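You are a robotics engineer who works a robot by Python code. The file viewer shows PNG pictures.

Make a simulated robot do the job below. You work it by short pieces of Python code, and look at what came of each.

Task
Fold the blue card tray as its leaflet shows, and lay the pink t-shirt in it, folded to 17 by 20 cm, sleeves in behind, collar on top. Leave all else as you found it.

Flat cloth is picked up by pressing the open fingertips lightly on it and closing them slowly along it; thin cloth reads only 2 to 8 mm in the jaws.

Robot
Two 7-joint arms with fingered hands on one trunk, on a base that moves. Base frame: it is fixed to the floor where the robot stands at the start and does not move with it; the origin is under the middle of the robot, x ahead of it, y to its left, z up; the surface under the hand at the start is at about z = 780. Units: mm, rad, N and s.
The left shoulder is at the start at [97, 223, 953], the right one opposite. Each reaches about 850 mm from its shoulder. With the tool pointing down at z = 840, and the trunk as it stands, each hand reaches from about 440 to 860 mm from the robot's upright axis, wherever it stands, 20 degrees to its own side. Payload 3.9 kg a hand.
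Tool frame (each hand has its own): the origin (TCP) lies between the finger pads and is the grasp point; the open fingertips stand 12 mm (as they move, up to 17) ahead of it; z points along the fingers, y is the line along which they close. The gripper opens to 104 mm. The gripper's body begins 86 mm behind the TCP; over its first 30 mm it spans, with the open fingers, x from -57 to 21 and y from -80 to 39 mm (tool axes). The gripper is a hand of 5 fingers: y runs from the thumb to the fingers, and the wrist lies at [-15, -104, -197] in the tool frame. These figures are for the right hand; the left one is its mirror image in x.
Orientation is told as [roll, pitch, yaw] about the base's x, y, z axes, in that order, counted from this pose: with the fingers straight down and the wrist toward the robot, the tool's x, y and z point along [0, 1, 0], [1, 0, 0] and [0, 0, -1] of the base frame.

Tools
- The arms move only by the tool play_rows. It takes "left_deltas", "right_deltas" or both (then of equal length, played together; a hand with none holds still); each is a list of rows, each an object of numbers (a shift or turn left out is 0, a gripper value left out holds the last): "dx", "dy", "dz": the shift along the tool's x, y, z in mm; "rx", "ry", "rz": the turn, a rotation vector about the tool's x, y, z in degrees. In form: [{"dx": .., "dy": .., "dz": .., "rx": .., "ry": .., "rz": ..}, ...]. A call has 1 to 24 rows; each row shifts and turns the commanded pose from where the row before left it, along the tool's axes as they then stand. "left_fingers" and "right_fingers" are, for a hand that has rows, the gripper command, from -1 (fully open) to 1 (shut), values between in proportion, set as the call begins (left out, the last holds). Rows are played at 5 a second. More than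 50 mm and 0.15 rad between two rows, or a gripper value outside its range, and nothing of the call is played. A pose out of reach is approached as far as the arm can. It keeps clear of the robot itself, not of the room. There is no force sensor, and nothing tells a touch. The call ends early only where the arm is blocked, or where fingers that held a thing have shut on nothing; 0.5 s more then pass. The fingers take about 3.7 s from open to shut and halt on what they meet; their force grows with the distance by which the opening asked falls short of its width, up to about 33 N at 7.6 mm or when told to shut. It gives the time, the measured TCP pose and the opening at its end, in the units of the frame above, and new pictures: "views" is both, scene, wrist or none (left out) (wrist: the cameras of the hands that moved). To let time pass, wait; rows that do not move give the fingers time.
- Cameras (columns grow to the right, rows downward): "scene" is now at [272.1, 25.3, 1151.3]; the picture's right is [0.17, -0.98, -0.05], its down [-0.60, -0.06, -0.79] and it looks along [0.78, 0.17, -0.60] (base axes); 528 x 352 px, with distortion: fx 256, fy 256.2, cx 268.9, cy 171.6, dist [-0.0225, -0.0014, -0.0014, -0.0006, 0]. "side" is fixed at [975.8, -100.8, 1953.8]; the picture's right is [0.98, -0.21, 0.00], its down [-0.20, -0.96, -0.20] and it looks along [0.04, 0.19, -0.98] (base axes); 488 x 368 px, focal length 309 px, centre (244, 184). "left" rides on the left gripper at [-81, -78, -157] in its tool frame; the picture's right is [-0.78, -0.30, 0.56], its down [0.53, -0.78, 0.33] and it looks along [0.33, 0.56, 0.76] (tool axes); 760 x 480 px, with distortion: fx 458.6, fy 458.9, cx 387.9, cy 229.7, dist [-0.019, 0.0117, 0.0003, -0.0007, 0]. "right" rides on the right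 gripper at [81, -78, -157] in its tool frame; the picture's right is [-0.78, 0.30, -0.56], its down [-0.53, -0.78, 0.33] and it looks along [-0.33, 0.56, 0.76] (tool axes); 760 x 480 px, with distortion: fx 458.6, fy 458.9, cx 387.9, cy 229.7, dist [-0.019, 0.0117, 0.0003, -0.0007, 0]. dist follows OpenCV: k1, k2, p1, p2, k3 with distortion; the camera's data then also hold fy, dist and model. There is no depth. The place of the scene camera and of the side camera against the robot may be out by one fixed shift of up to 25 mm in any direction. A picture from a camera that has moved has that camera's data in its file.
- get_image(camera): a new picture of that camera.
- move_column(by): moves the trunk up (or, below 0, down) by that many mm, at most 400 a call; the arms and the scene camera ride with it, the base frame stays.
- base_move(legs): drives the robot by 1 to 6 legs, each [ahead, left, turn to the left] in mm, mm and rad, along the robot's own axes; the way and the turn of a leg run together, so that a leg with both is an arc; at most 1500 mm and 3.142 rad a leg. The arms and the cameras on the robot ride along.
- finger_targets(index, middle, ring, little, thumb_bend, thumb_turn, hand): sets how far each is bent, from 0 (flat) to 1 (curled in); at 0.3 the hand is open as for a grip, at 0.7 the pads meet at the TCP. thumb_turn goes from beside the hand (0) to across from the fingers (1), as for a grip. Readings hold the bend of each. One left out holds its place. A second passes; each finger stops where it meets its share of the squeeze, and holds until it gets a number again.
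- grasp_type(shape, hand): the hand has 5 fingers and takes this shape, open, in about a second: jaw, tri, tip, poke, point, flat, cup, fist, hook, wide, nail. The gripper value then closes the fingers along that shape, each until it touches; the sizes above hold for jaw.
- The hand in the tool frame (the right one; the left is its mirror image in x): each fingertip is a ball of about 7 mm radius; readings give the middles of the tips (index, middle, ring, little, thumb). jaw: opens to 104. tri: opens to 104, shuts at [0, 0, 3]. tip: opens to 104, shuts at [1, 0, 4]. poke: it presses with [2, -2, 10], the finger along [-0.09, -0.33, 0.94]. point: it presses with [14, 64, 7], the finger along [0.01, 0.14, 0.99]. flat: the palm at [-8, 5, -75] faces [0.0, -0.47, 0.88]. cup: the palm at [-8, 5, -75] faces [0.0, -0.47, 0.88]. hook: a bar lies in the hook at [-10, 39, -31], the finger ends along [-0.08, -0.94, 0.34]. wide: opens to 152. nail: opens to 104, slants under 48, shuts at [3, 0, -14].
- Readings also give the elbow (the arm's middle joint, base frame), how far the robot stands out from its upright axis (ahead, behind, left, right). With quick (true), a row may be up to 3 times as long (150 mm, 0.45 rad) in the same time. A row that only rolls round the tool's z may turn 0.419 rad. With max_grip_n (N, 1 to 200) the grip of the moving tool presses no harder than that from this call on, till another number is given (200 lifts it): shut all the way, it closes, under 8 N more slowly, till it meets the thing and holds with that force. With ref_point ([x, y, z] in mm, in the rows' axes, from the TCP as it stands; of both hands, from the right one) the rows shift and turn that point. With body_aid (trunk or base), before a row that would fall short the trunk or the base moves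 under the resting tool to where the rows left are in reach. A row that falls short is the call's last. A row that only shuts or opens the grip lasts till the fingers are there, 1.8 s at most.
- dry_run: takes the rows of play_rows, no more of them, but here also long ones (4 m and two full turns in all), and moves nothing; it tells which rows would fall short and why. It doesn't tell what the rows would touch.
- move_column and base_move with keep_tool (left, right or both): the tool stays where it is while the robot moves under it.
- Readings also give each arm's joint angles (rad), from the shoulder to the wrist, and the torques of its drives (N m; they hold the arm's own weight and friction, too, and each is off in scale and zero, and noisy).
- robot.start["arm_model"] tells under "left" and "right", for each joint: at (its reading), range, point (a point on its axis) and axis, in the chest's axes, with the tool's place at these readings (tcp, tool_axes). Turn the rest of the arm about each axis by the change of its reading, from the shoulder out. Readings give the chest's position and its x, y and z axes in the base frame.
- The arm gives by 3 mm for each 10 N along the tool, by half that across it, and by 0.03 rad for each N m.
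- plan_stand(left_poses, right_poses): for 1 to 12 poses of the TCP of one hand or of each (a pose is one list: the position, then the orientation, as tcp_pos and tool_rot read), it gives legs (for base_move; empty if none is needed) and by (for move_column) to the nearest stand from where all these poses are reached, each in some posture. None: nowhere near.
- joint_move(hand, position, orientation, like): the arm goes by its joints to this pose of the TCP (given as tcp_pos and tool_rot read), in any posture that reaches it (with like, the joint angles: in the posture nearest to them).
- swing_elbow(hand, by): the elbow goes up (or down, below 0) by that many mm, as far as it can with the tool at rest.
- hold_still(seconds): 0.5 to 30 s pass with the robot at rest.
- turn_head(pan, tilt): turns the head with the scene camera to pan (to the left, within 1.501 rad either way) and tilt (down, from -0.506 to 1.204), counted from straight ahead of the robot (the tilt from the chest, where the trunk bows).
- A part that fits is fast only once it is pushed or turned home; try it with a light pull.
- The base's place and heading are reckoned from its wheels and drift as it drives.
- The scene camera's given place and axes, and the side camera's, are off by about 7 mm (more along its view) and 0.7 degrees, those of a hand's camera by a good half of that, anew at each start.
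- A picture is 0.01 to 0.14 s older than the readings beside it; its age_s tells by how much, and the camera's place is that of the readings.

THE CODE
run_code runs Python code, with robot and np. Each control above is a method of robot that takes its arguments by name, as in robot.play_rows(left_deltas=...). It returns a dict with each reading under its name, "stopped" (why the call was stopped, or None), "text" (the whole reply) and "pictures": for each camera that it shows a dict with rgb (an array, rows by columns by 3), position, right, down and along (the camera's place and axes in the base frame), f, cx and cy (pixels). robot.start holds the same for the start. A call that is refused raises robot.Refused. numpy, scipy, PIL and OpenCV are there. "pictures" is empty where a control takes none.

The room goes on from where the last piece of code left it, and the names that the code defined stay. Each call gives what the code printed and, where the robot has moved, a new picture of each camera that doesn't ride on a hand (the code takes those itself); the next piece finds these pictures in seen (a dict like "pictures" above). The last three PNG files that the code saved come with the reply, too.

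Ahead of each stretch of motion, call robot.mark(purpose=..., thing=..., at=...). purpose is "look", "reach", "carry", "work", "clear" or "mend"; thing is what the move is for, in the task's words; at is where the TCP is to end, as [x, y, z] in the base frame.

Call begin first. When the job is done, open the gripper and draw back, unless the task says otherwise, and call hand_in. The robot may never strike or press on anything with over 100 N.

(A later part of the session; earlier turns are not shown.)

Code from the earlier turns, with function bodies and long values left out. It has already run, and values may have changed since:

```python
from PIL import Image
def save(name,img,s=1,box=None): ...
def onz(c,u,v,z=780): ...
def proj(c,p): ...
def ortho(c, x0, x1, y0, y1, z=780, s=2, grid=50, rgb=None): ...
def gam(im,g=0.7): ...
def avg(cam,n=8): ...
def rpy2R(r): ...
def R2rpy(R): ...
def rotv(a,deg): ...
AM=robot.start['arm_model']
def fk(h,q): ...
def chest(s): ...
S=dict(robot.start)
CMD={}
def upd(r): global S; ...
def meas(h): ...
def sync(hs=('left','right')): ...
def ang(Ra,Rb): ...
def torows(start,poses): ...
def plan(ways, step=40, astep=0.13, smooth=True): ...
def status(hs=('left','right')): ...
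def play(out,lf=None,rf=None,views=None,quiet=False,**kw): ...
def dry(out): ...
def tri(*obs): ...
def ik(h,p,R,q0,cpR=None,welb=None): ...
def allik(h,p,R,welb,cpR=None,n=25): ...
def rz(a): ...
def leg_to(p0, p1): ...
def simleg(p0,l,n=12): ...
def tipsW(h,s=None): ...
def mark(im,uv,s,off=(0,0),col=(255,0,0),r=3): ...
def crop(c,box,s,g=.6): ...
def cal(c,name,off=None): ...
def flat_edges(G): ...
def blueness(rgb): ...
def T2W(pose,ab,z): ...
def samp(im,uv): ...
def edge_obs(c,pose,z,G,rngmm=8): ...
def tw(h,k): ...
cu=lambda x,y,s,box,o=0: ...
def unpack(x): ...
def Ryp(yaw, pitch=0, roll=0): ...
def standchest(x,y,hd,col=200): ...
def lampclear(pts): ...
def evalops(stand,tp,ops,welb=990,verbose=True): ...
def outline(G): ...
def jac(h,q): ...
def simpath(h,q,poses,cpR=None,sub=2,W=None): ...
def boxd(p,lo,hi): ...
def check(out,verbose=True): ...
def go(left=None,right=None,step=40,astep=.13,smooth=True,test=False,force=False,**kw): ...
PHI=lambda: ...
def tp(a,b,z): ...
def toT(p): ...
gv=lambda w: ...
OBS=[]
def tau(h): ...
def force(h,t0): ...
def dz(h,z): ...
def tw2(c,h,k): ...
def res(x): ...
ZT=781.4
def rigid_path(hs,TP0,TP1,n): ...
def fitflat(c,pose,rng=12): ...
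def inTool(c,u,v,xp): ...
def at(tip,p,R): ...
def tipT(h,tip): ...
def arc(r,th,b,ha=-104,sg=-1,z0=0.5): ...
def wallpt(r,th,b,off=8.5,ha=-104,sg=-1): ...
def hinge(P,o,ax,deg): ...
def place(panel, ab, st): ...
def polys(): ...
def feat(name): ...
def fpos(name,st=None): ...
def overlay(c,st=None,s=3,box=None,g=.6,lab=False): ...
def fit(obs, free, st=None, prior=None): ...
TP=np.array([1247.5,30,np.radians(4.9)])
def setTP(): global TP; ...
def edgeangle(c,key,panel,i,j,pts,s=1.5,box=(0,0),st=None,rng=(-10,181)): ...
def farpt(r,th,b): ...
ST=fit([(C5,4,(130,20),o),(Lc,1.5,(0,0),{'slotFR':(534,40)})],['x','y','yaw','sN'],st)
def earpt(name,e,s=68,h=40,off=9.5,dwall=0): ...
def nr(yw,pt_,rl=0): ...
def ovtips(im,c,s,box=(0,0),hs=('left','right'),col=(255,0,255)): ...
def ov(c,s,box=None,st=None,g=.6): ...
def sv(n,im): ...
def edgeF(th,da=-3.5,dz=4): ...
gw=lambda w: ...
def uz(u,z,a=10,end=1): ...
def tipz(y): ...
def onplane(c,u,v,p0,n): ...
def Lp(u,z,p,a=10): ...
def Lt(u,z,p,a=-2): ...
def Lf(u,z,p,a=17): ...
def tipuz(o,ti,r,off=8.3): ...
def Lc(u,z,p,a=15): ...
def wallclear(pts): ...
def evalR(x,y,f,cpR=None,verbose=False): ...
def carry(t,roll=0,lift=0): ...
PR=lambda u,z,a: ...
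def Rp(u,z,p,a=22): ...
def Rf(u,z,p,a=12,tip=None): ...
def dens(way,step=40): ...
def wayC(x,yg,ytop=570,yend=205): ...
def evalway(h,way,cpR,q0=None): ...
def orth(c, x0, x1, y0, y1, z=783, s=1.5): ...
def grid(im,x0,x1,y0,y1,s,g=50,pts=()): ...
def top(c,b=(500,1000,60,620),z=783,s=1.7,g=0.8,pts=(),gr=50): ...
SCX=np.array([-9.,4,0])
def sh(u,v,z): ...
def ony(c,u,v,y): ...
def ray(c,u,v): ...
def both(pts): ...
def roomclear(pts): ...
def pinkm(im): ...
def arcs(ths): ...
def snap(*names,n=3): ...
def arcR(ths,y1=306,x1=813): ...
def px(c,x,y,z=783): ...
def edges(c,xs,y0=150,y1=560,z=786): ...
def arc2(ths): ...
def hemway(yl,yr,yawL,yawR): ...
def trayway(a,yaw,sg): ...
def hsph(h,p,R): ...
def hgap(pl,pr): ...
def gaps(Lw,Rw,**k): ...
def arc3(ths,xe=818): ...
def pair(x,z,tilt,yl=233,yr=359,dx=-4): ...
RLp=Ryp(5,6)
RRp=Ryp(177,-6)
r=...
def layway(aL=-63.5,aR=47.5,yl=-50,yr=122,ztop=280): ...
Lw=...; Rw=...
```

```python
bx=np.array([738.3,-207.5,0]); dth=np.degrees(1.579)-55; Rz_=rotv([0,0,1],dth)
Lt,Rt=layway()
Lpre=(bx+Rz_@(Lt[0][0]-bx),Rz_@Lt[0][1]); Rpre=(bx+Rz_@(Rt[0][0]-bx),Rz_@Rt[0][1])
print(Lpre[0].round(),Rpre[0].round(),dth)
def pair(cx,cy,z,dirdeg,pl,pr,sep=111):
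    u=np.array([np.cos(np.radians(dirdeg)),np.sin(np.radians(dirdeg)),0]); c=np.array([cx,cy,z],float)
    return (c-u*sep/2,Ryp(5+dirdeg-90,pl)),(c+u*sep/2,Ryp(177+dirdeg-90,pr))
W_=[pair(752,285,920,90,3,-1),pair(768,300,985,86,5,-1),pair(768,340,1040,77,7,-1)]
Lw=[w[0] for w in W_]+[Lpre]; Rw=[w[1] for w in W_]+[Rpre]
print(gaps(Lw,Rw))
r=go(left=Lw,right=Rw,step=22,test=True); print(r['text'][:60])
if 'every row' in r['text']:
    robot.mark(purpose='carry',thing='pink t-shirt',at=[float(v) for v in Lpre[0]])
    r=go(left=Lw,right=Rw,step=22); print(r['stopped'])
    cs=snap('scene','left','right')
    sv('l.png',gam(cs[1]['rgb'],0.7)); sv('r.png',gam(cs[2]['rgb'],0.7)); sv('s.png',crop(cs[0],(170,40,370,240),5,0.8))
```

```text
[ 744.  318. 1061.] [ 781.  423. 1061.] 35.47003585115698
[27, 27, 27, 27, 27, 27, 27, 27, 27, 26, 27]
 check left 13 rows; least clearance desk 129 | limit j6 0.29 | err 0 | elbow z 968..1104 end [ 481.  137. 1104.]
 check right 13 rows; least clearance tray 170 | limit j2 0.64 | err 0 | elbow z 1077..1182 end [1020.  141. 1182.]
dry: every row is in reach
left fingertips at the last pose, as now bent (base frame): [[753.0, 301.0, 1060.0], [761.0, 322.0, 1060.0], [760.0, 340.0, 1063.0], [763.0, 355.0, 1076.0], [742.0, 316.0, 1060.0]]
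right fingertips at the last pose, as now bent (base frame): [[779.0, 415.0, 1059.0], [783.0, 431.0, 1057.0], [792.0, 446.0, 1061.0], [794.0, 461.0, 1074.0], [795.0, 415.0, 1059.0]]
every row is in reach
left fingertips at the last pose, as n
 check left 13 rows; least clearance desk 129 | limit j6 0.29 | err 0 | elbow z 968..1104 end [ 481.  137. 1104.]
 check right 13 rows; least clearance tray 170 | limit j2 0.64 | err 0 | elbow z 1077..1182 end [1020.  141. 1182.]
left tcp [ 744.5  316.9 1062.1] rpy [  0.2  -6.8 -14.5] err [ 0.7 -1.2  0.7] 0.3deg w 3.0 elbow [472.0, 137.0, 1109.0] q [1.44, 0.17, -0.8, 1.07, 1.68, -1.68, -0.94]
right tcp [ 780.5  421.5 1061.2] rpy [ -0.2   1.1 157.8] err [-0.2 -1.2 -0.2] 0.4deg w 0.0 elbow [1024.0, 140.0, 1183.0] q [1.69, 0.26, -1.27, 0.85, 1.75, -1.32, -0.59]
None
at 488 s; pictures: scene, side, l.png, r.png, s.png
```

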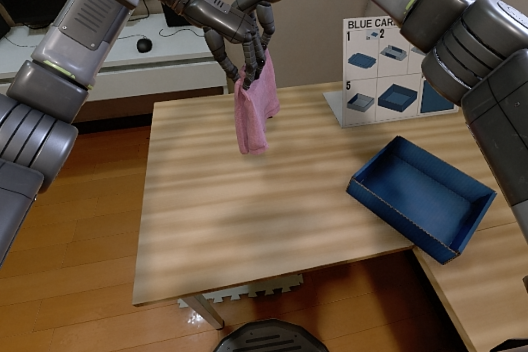

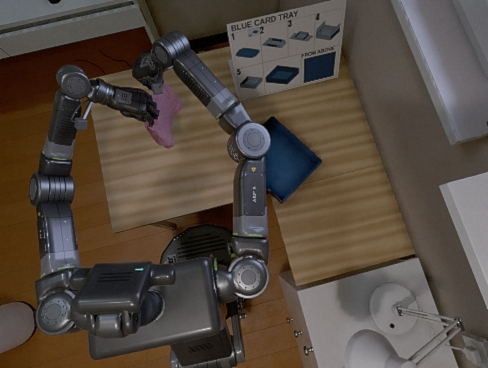

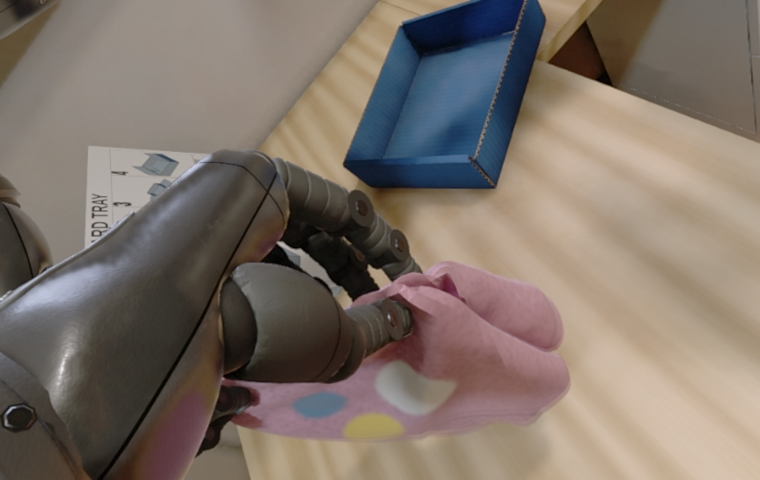

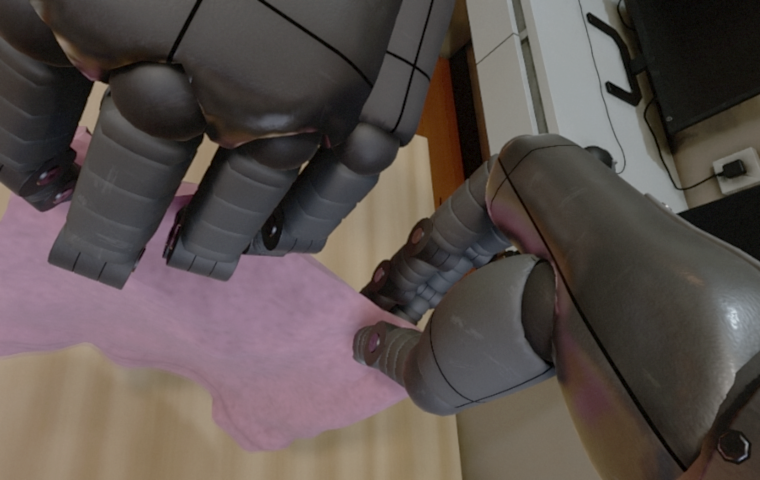

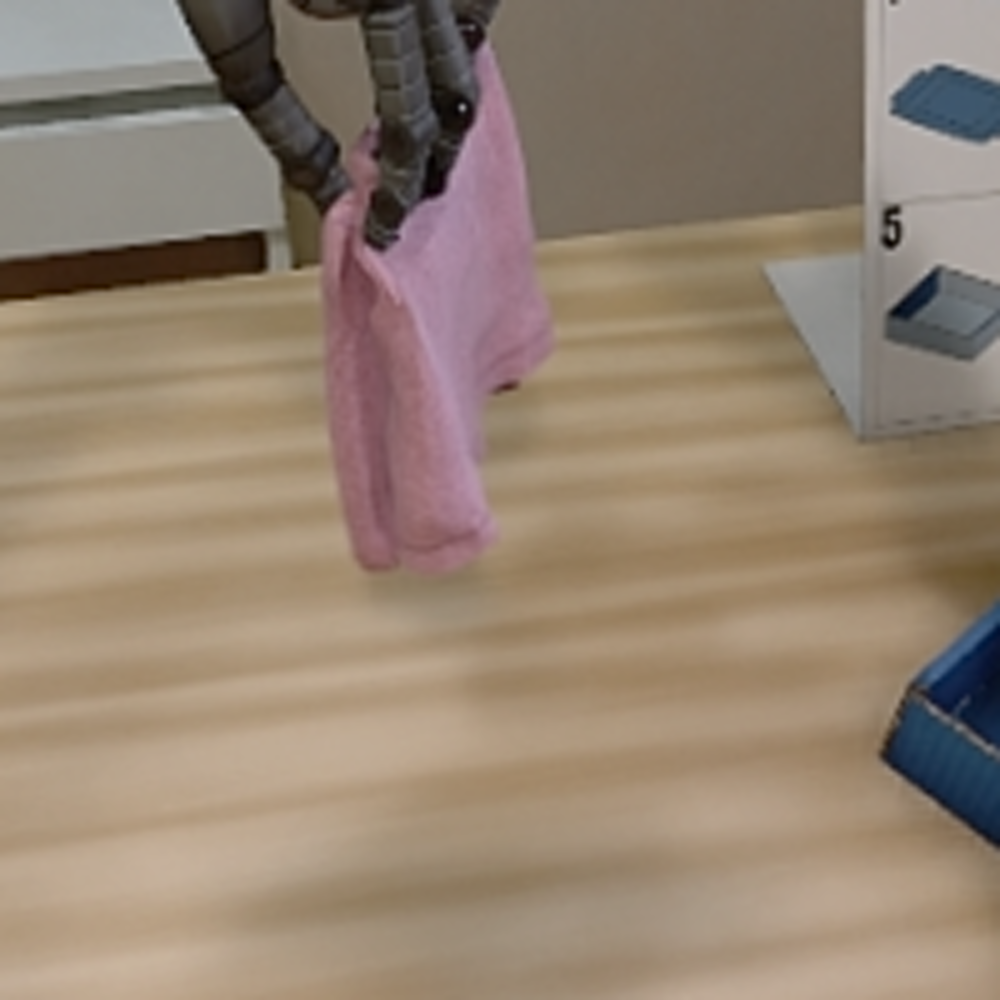

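```python
cs=snap('scene','left','right','side',n=4)
sc,lc,rc,sd=cs
print('hem near',tri((sc,268,148),(lc,560,338)))
print('collar near',tri((sc,245,154),(lc,568,385)))
print('hem far',tri((sc,280.4,109),(rc,255,450)))
# tray top corners
for nm,c,pts in (('left',lc,[(344,163),(472,160),(403,25)]),('scene',sc,[(352,178),(399,136),(496,193),(458,253)])):
    for u,v in pts:
        p=onz(c,u,v,ZT+63); print(nm,(u,v),np.round(p),np.round(toT(np.array([p]))[0]))
sv('l.png',crop(lc,(320,0,600,210),4,0.6)); sv('s.png',crop(sc,(335,125,510,275),6,0.6)); sv('l2.png',crop(lc,(220,230,600,460),3,0.7))
```

```text
hem near (array([778.6, 288.3, 891.8]), array([19.1, 19.1]))
collar near (array([740.2, 302.6, 874.9]), array([2.5, 2.5]))
hem far (array([844.7, 424.7, 902.9]), array([1.9, 1.9]))
left (344, 163) [1161.  342.  844.] [100. 122.  63.]
left (472, 160) [986. 225. 844.] [-109.  127.   63.]
left (403, 25) [1296.  137.  844.] [  93. -124.   63.]
scene (352, 178) [986. 223. 844.] [-111.  125.   63.]
scene (399, 136) [1163.  343.  844.] [103. 122.  63.]
scene (496, 193) [1304.  135.  844.] [  99. -130.   63.]
scene (458, 253) [1130.   18.  844.] [-111. -125.   63.]
at 488 s; pictures: l.png, s.png, l2.png
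```

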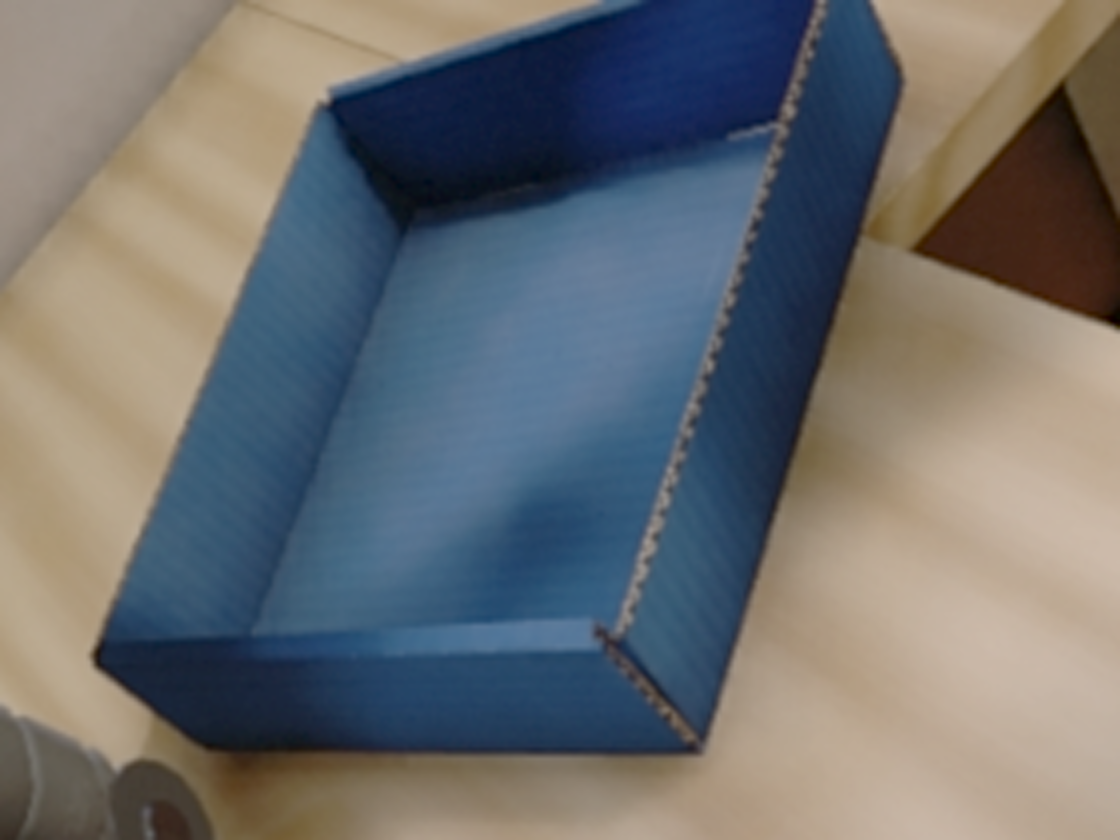

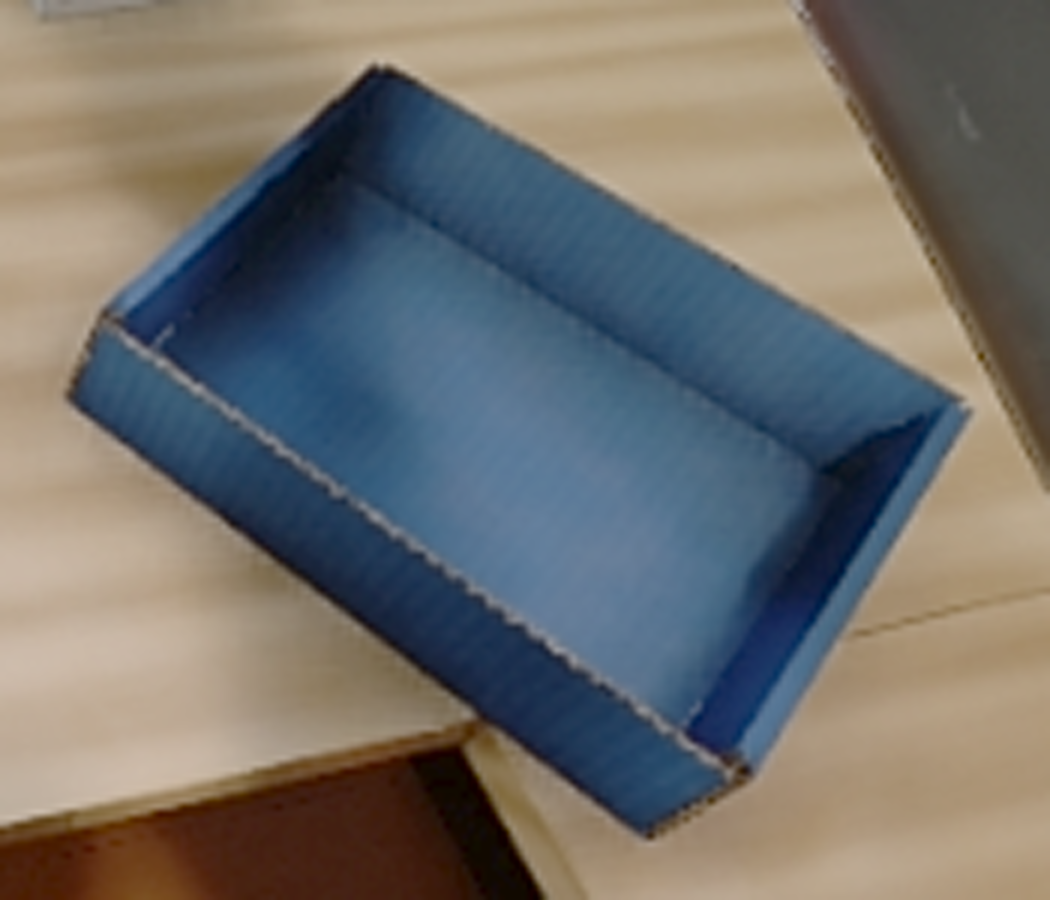

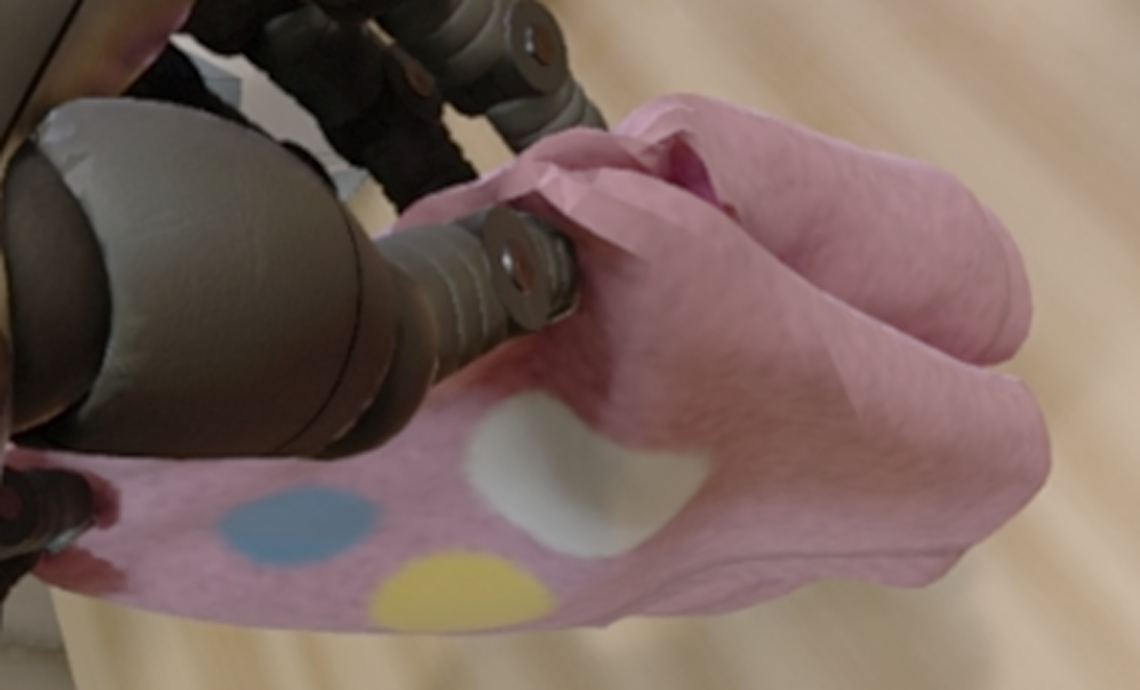

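```python
ST['x']+=-4.5*np.cos(np.radians(35.1)); ST['y']+=-4.5*np.sin(np.radians(35.1)); setTP(); print(TP)
def layway2(aL=-63.5,aR=47.5,yl=-50,yr=122):
    bz=[(190,250,6),(140,200,5),(80,160,4),(30,125,3),(-15,95,3),(-50,65,3),(-70,45,3),(-74,130,3)]
    return [(tp(aL,b,z),Ryp(yl,p)) for b,z,p in bz],[(tp(aR,b,z),Ryp(yr,-3)) for b,z,p in bz]
Lw,Rw=layway2()
mid=(CMD['left'][0]+CMD['right'][0])/2
for (x,y,hd) in [(738.3,-207.5,66),(738.3,-207.5,64),(760,-200,66),(775,-200,67),(790,-200,69),(790,-210,68)]:
    ch=standchest(x,y,hd,180)
    m=np.array([x,y,0])+rotv([0,0,1],hd-90.47)@(mid-bx)
    print(x,y,hd,'mid ->',np.round(toT(np.array([m]))[0]))
    for h,w in (('left',Lw),('right',Rw)):
        s,q=evalway(h,w,ch,q0=None); print('   ',h,s,np.round(q,2))
```

```text
[1144.9  181.7    0.6]
738.3 -207.5 66 mid -> [-46. 187. 280.]
    left err 23 lim j2 0.00@14/21 j4 0.47..0.84 tray 102 lamp 498 [ 1.2 -0.4 -0.8  0.8  1.2 -1.5 -1.1]
    right err 0 lim j6 0.47@20/21 j4 0.76..1.51 drawer 92 lamp 105 [ 0.8  0.8 -0.4  1.5  1.3 -1.5 -0.6]
738.3 -207.5 64 mid -> [-37. 169. 280.]
    left err 0 lim j2 0.01@20/21 j4 0.59..0.91 tray 106 lamp 489 [ 1.1 -0.4 -0.7  0.9  1.1 -1.6 -1.1]
    right err 0 lim j6 0.45@20/21 j4 0.67..1.48 drawer 91 lamp 105 [ 0.9  0.7 -0.4  1.5  1.3 -1.6 -0.7]
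760 -200 66 mid -> [-24. 181. 280.]
    left err 0 lim j2 0.03@20/21 j4 0.72..1.02 tray 101 lamp 489 [ 1.1 -0.4 -0.8  1.   1.1 -1.6 -1. ]
    right err 0 lim j6 0.47@2/21 j4 0.88..1.61 drawer 88 lamp 96 [ 0.8  0.8 -0.4  1.6  1.3 -1.5 -0.6]
775 -200 67 mid -> [-17. 181. 280.]
    left err 0 lim j2 0.06@20/21 j4 0.77..1.08 tray 98 lamp 489 [ 1.1 -0.3 -0.8  1.1  1.1 -1.6 -1. ]
    right err 0 lim j6 0.47@2/21 j4 0.95..1.67 drawer 87 lamp 90 [ 0.8  0.8 -0.4  1.7  1.3 -1.5 -0.5]
790 -200 69 mid -> [-14. 190. 280.]
    left err 0 lim j6 0.05@0/21 j4 0.78..1.11 tray 96 lamp 489 [ 1.  -0.3 -0.8  1.1  1.1 -1.6 -1. ]
    right err 0 lim j6 0.46@1/21 j4 1.03..1.75 lamp 86 lamp 86 [ 0.7  0.9 -0.4  1.8  1.3 -1.5 -0.4]
790 -210 68 mid -> [-15. 173. 280.]
    left err 0 lim j6 0.05@0/21 j4 0.73..1.10 tray 97 lamp 489 [ 1.1 -0.3 -0.8  1.1  1.1 -1.6 -1. ]
    right err 0 lim j6 0.48@2/21 j4 0.93..1.70 lamp 82 lamp 82 [ 0.8  0.8 -0.4  1.7  1.3 -1.5 -0.5]
at 488 s; pictures: none, as the robot has not moved
```

```python
for (x,y,hd) in [(760,-180,62),(770,-180,63),(780,-180,64),(775,-170,62),(765,-170,60),(790,-180,65)]:
    ch=standchest(x,y,hd,180)
    m=np.array([x,y,0])+rotv([0,0,1],hd-90.47)@(mid-bx)
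    print(x,y,hd,'mid ->',np.round(toT(np.array([m]))[0]),'leg',round(np.hypot(x-570,y-105)))
    for yl in (-50,-44):
        Lw,Rw=layway2(yl=yl,yr=124)
        s,q=evalway('left',Lw,ch,q0=None); print('    L',yl,s,np.round(q,2))
    s,q=evalway('right',Rw,ch,q0=None); print('    R',s,np.round(q,2))
print(AM['left']['range'])
print(OBS)
```

```text
760 -180 62 mid -> [  5. 161. 280.] leg 343
    L -50 err 0 lim j6 0.08@0/21 j4 1.00..1.20 tray 95 lamp 489 [ 1.1 -0.3 -0.8  1.1  1.1 -1.6 -0.9]
    L -44 err 0 lim j6 0.14@0/21 j4 1.09..1.27 tray 95 lamp 485 [ 1.  -0.2 -0.8  1.2  1.1 -1.5 -0.8]
    R err 0 lim j6 0.45@20/21 j4 0.89..1.60 drawer 87 lamp 104 [ 0.8  0.7 -0.4  1.6  1.3 -1.6 -0.6]
770 -180 63 mid -> [  9. 165. 280.] leg 348
    L -50 err 0 lim j6 0.07@0/21 j4 1.02..1.23 tray 94 lamp 489 [ 1.  -0.3 -0.8  1.2  1.1 -1.6 -0.9]
    L -44 err 0 lim j6 0.13@0/21 j4 1.10..1.30 tray 94 lamp 485 [ 1.  -0.2 -0.8  1.3  1.1 -1.5 -0.8]
    R err 0 lim j6 0.45@2/21 j4 0.94..1.65 drawer 86 lamp 100 [ 0.8  0.8 -0.4  1.6  1.3 -1.6 -0.6]
780 -180 64 mid -> [ 13. 168. 280.] leg 354
    L -50 err 0 lim j6 0.06@0/21 j4 1.03..1.25 tray 92 lamp 489 [ 1.  -0.3 -0.8  1.2  1.1 -1.6 -0.9]
    L -44 err 0 lim j6 0.12@0/21 j4 1.12..1.32 tray 93 lamp 485 [ 1.  -0.2 -0.8  1.3  1.1 -1.6 -0.7]
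    R err 0 lim j6 0.45@1/21 j4 0.99..1.69 drawer 85 lamp 96 [ 0.8  0.8 -0.4  1.7  1.3 -1.5 -0.5]
775 -170 62 mid -> [ 23. 161. 280.] leg 343
    L -50 err 0 lim j6 0.07@0/21 j4 1.12..1.31 tray 90 lamp 489 [ 1.  -0.2 -0.8  1.3  1.1 -1.6 -0.8]
    L -44 err 0 lim j6 0.13@0/21 j4 1.20..1.38 desk 90 lamp 485 [ 1.  -0.2 -0.8  1.3  1.1 -1.5 -0.7]
    R err 0 lim j6 0.45@1/21 j4 1.00..1.68 drawer 85 lamp 101 [ 0.8  0.8 -0.5  1.7  1.3 -1.5 -0.6]
765 -170 60 mid -> [ 23. 148. 280.] leg 337
    L -50 err 0 lim j6 0.08@0/21 j4 1.13..1.31 tray 91 lamp 489 [ 1.  -0.2 -0.8  1.2  1.1 -1.6 -0.8]
    L -44 err 0 lim j6 0.14@0/21 j4 1.21..1.37 desk 92 lamp 485 [ 1.  -0.2 -0.8  1.3  1.1 -1.5 -0.7]
    R err 0 lim j6 0.44@20/21 j4 0.91..1.61 drawer 85 lamp 105 [ 0.8  0.7 -0.5  1.6  1.3 -1.6 -0.6]
790 -180 65 mid -> [ 17. 171. 280.] leg 360
    L -50 err 0 lim j6 0.05@0/21 j4 1.04..1.28 tray 91 lamp 489 [ 1.  -0.3 -0.8  1.3  1.2 -1.6 -0.9]
    L -44 err 0 lim j6 0.11@0/21 j4 1.13..1.34 desk 89 lamp 485 [ 1.  -0.2 -0.8  1.3  1.1 -1.6 -0.7]
    R err 0 lim j6 0.45@1/21 j4 1.04..1.74 drawer 85 lamp 93 [ 0.8  0.8 -0.4  1.7  1.3 -1.5 -0.5]
[[-1.15192, 2.96706], [-0.40143, 2.56563], [-2.56563, 2.56563], [0.03491, 2.51327], [-2.86234, 2.86234], [-2.00713, 2.00713], [-3.00197, 3.00197]]
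[]
at 488 s; pictures: none, as the robot has not moved
```

```python
p0=np.array(S['robot x, y, heading'],float); p1=np.array([766,-188,np.radians(64.5)])
leg=leg_to(p0,p1); print(leg)
m=np.array([p1[0],p1[1],0])+rotv([0,0,1],np.degrees(p1[2]-p0[2]))@(CMD['left'][0]-bx)
robot.mark(purpose='carry',thing='pink t-shirt',at=[float(v) for v in m])
r=robot.base_move(legs=[leg]); upd(r); print(r['stopped'],r['robot x, y, heading']); sync(); status()
cs=snap('scene','left','right','side',n=4); sc,lc,rc,sd=cs
print(np.round(toT(np.array([CMD['left'][0],CMD['right'][0]]))))
sv('l.png',gam(lc['rgb'],0.7)); sv('r.png',gam(rc['rgb'],0.7)); sv('s.png',crop(sc,(190,30,430,270),4.2,0.7))
```

```text
[25.254749979922476, -23.01277107490876, -0.4532626324636575]
None [769.9, -187.7, 1.122]
left tcp [1001.1  280.5 1062.6] rpy [  0.2  -6.8 -40.5] err [0. 0. 0.] 0.0deg w 3.0 elbow [679.0, 239.0, 1109.0] q [1.44, 0.17, -0.8, 1.07, 1.68, -1.68, -0.94]
right tcp [1078.5  358.9 1061.6] rpy [ -0.2   1.1 131.8] err [0. 0. 0.] 0.0deg w 0.0 elbow [1176.0, -1.0, 1183.0] q [1.69, 0.26, -1.27, 0.86, 1.75, -1.32, -0.59]
[[-61. 164. 281.]
 [ 48. 183. 280.]]
at 492 s; pictures: scene, side, l.png, r.png, s.png
```

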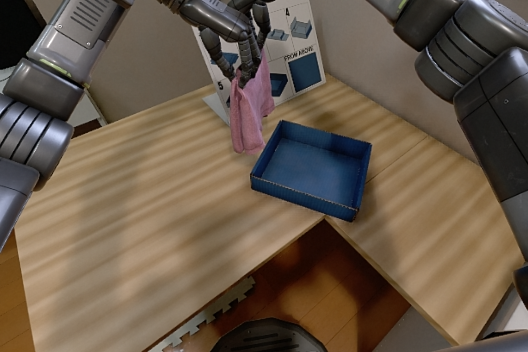

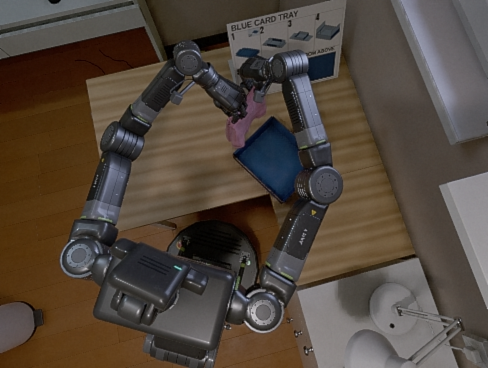

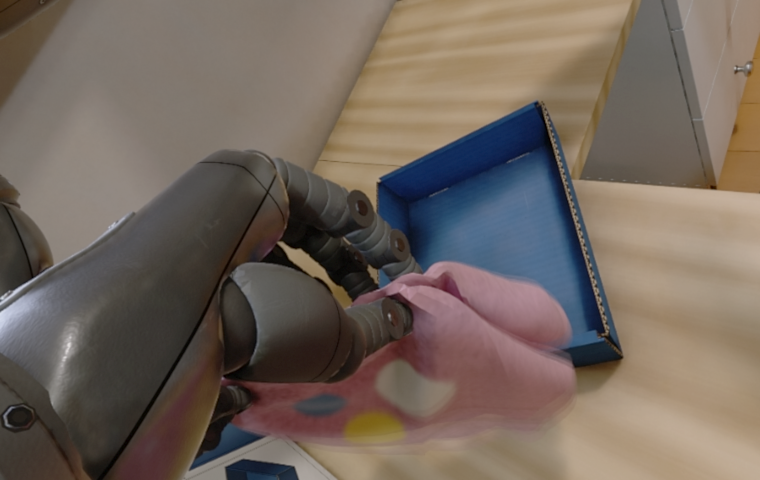

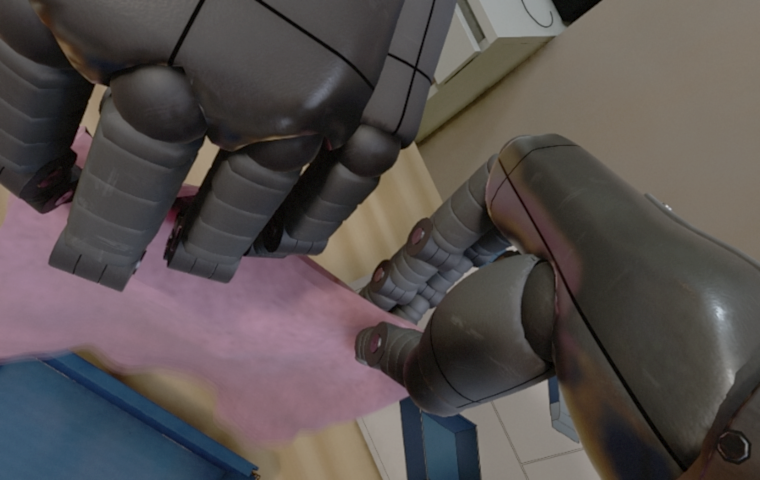

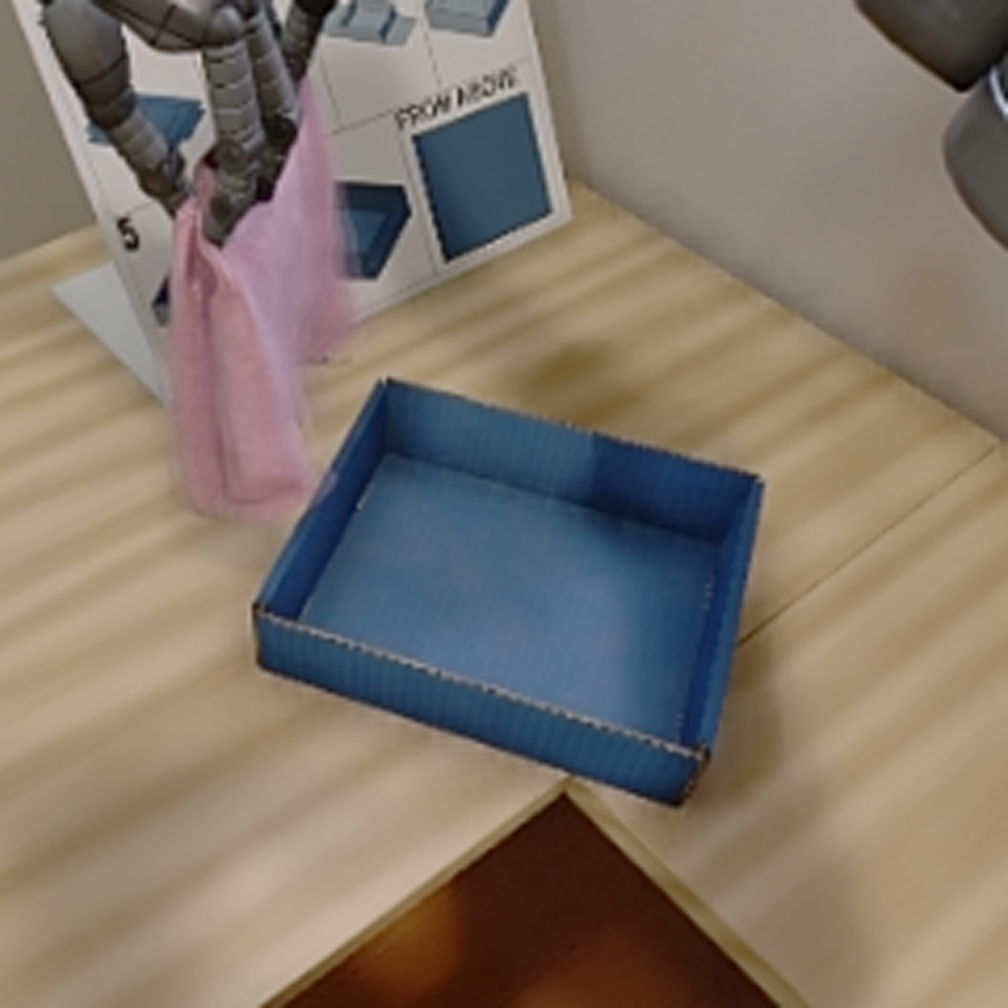

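```python
cs=snap('scene','left','right','side',n=4); sc,lc,rc,sd=cs
from PIL import ImageDraw
def trayov(c,box,s,g=0.6):
    im=Image.fromarray(crop(c,box,s,g)); d=ImageDraw.Draw(im)
    def P_(a,b,z):
        u,v=px(c,*tp(a,b,z)); return ((u-box[0]+0.5)*s,(v-box[1]+0.5)*s)
    for a,b,z,col in ((104,126,63,'red'),(102,117,2,'yellow')):
        for sa in (-1,1):
            for sb in (-1,1):
                x,y=P_(sa*a,sb*b,z); d.ellipse([x-3,y-3,x+3,y+3],outline=col)
    return np.array(im)
sv('l.png',trayov(lc,(360,90,640,380),3.6)); sv('r.png',trayov(rc,(0,330,320,480),3.5)); sv('s.png',trayov(sc,(225,105,385,230),6.5))
print(SCX)
```

```text
[-9.  4.  0.]
at 492 s; pictures: l.png, r.png, s.png
```

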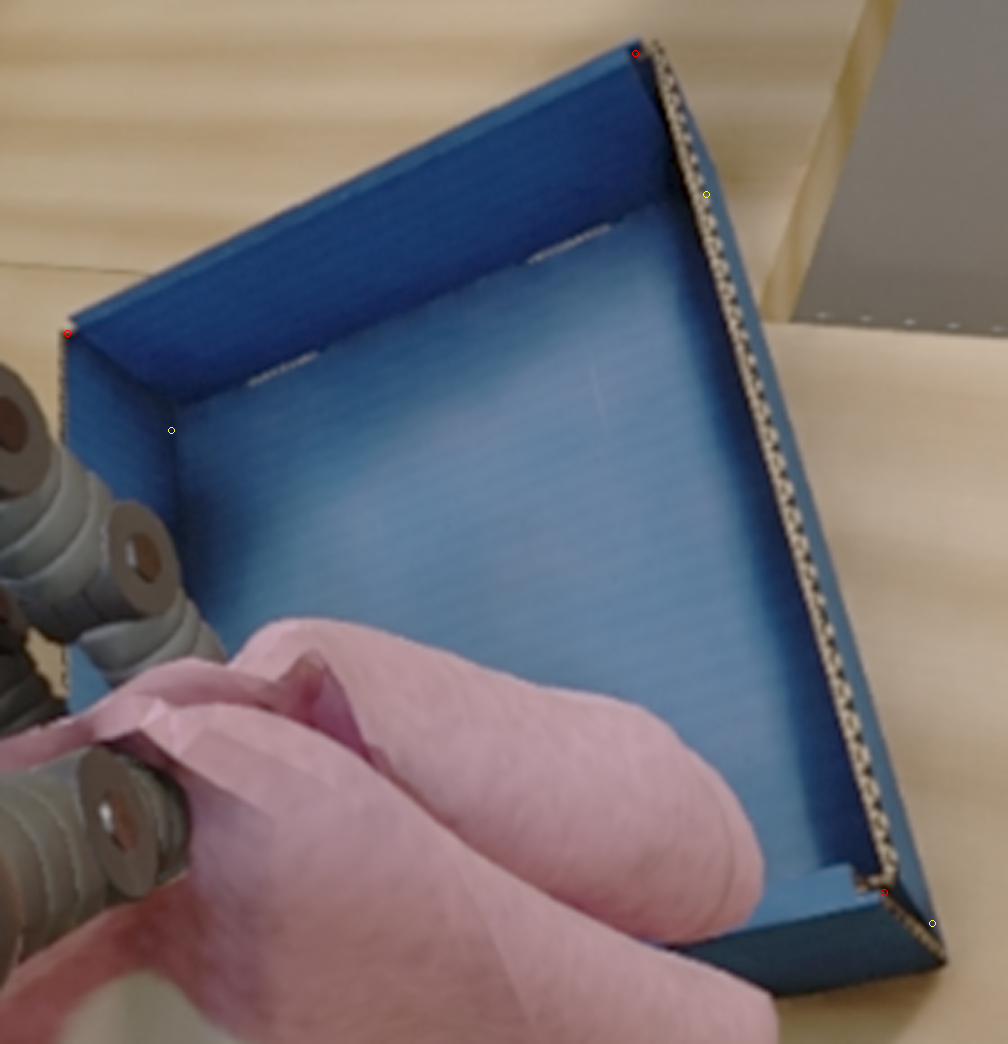

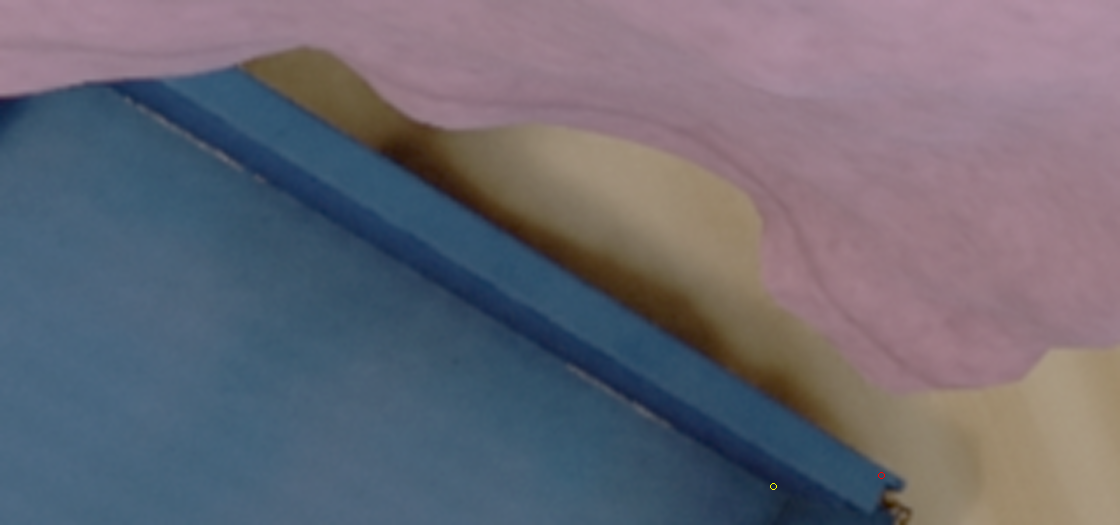

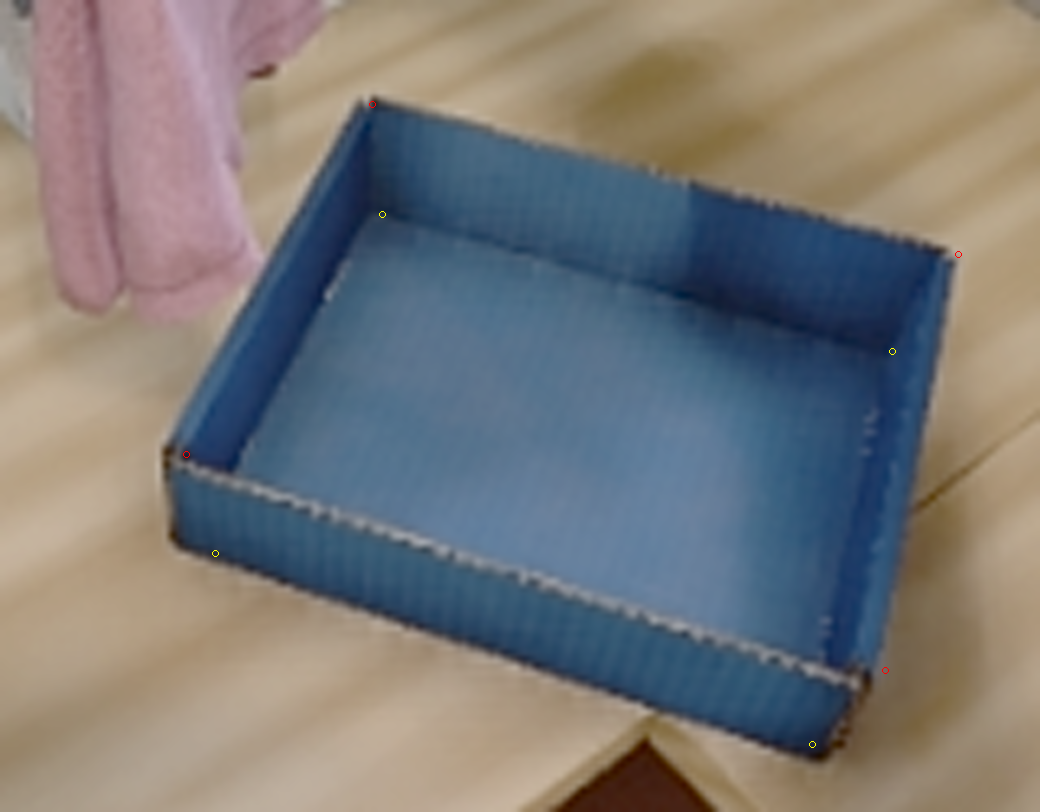

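```python
def cp(c,box,s,x,y,z):
    p=onz(c,box[0]+x/s-.5,box[1]+y/s-.5,ZT+z); return np.round(toT(np.array([p]))[0],1)
for nm,x,y,z in (('far right top',68,325,63),('near right top',655,42,63),('near left top',892,882,63),('near left bottom',944,960,0),('floor far right',178,402,3),('slot',250,385,3),('slot',608,228,3),('left wall inner top',845,866,63)):
    print('L',nm,cp(lc,(360,90),3.6,x,y,z))
for nm,x,y,z in (('far left top',903,486,63),('outer top edge',240,68,63),('inner top edge',165,80,63),('slot',570,368,3),('slot',120,92,3)):
    print('R',nm,cp(rc,(0,330),3.5,x,y,z))
for nm,x,y,z in (('far left top',372,98,63),('far right top',950,250,63),('near right top',866,682,63),('near left top',168,452,63)):
    print('S',nm,cp(sc,(225,105),6.5,x,y,z))
def tt(*o):
    p,e=tri(*o); return np.round(toT(np.array([p]))[0]),e.round(1)
print('hem far corner',tt((sc,225+325/6.5,105+15/6.5),(rc,900/3.5,330+385/3.5)))
print('hem near',tt((sc,225+255/6.5,105+260/6.5),(lc,360+690/3.6,90+750/3.6)))
```

```text
L far right top [ 103.6 -129.4   63. ]
L near right top [-110.  -126.8   63. ]
L near left top [-105.9  124.3   63. ]
L near left bottom [-101.8  125.3    0. ]
L floor far right [  97.6 -127.4    3. ]
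L slot [  66.4 -120.7    3. ]
L slot [ -70.3 -120.1    3. ]
L left wall inner top [-97.8 118.7  63. ]
R far left top [109.4 126.3  63. ]
R outer top edge [-48.  129.5  63. ]
R inner top edge [-56.3 121.7  63. ]
R slot [ 45.4 117.1   3. ]
R slot [-66.7 119.4   3. ]
S far left top [108.  127.6  63. ]
S far right top [ 105.3 -122.3   63. ]
S near right top [-110.8 -120.6   63. ]
S near left top [-105.3  132.7   63. ]
hem far corner (array([ 78., 137., 124.]), array([1.9, 1.9]))
hem near (array([-86., 112., 142.]), array([8.2, 8.2]))
at 492 s; pictures: none, as the robot has not moved
```

```python
ST['yaw']-=1.0; ST['x']+=-0.8*np.cos(np.radians(35)); ST['y']+=-0.8*np.sin(np.radians(35)); setTP(); print(TP, ST['yaw'])
def lay(bz,aL=-62,aR=48.5,yl=-48,yr=122):
    return [(tp(aL,b,z),Ryp(yl,pl)) for b,z,pl,pr in bz],[(tp(aR,b,z),Ryp(yr,pr)) for b,z,pl,pr in bz]
BZ=[(184,243,6,-1),(174,210,5,-1),(130,188,4,-1),(80,163,3,-1),(30,130,3,-2),(-15,98,3,-3),(-50,66,3,-3),(-70,45,3,-3)]
Lw,Rw=lay(BZ)
print(gaps(Lw,Rw))
r=go(left=Lw,right=Rw,step=30,test=True); print(r['text'][:900])
```

```text
[1144.3  181.3    0.6] 34.1
[25, 26, 26, 26, 26, 26, 26, 26, 26, 26, 26, 26, 26, 26, 26]
 check left 15 rows; least clearance tray 105 | limit j2 0.21 | err 0 | elbow z 993..1106 end [767. 143. 993.]
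 check right 15 rows; least clearance lamp 62 | limit j2 0.68 | err 0 | elbow z 1081..1172 end [1297. -220. 1081.]
dry: every row is in reach
left fingertips at the last pose, as now bent (base frame): [[1131.0, 71.0, 822.0], [1150.0, 84.0, 822.0], [1158.0, 100.0, 826.0], [1170.0, 110.0, 838.0], [1130.0, 90.0, 824.0]]
right fingertips at the last pose, as now bent (base frame): [[1220.0, 146.0, 824.0], [1233.0, 158.0, 822.0], [1248.0, 165.0, 826.0], [1260.0, 176.0, 839.0], [1234.0, 137.0, 825.0]]
every row is in reach
left fingertips at the last pose, as now bent (base frame): [[1131.0, 71.0, 822.0], [1150.0, 84.0, 822.0], [1158.0, 100.0, 826.0], [1170.0, 110.0, 838.0], [1130.0, 90.0, 824.0]]
right fingertips at the last pose, as now bent (base frame): [[1220.0, 146.0, 824.0], [1233.0, 158.0, 822.0], [1248.0, 165.0, 826.0], [1260.0, 176.0, 839.0], [1234.0, 137.0, 825.0]]
at 492 s; pictures: scene, side
```

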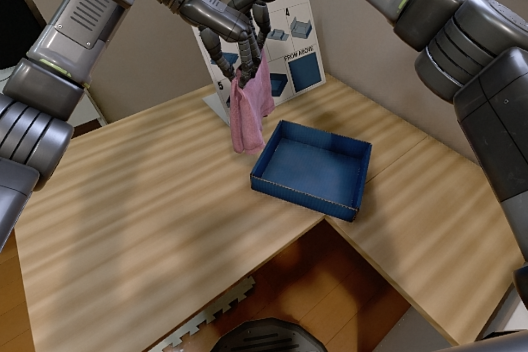

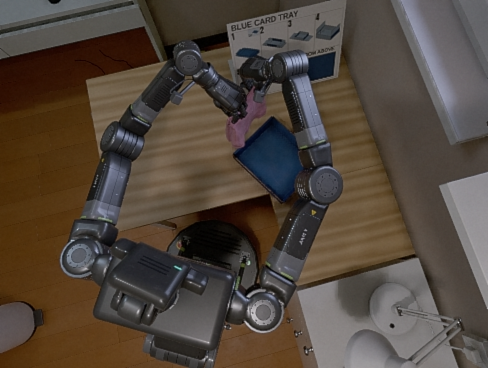

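```python
robot.mark(purpose='carry',thing='pink t-shirt',at=[float(v) for v in Lw[-1][0]])
r=go(left=Lw[:5],right=Rw[:5],step=20); print(r['stopped'])
cs=snap('scene','left','right',n=2); sc,lc,rc=cs
sv('l.png',gam(lc['rgb'],0.7)); sv('r.png',gam(rc['rgb'],0.7)); sv('s.png',trayov(sc,(225,80,385,230),6.5))
```

```text
check left 14 rows; least clearance desk 174 | limit j6 0.26 | err 0 | elbow z 1028..1108 end [ 726.  194. 1028.]
 check right 14 rows; least clearance lamp 102 | limit j2 0.67 | err 0 | elbow z 1104..1176 end [1281. -140. 1104.]
left tcp [1076.3  171.6  911.5] rpy [  0.   -2.9 -47.9] err [0.2 0.3 0.1] 0.1deg w 3.0 elbow [720.0, 200.0, 1036.0] q [1.22, 0.01, -1.04, 1.16, 1.55, -1.44, -0.96]
right tcp [1168.5  233.6  912.7] rpy [  0.    2.  122.1] err [0.9 0.3 1.3] 0.1deg w 0.0 elbow [1279.0, -142.0, 1102.0] q [1.38, 0.79, -1.33, 1.49, 1.61, -1.05, -0.39]
None
at 496 s; pictures: scene, side, l.png, r.png, s.png
```

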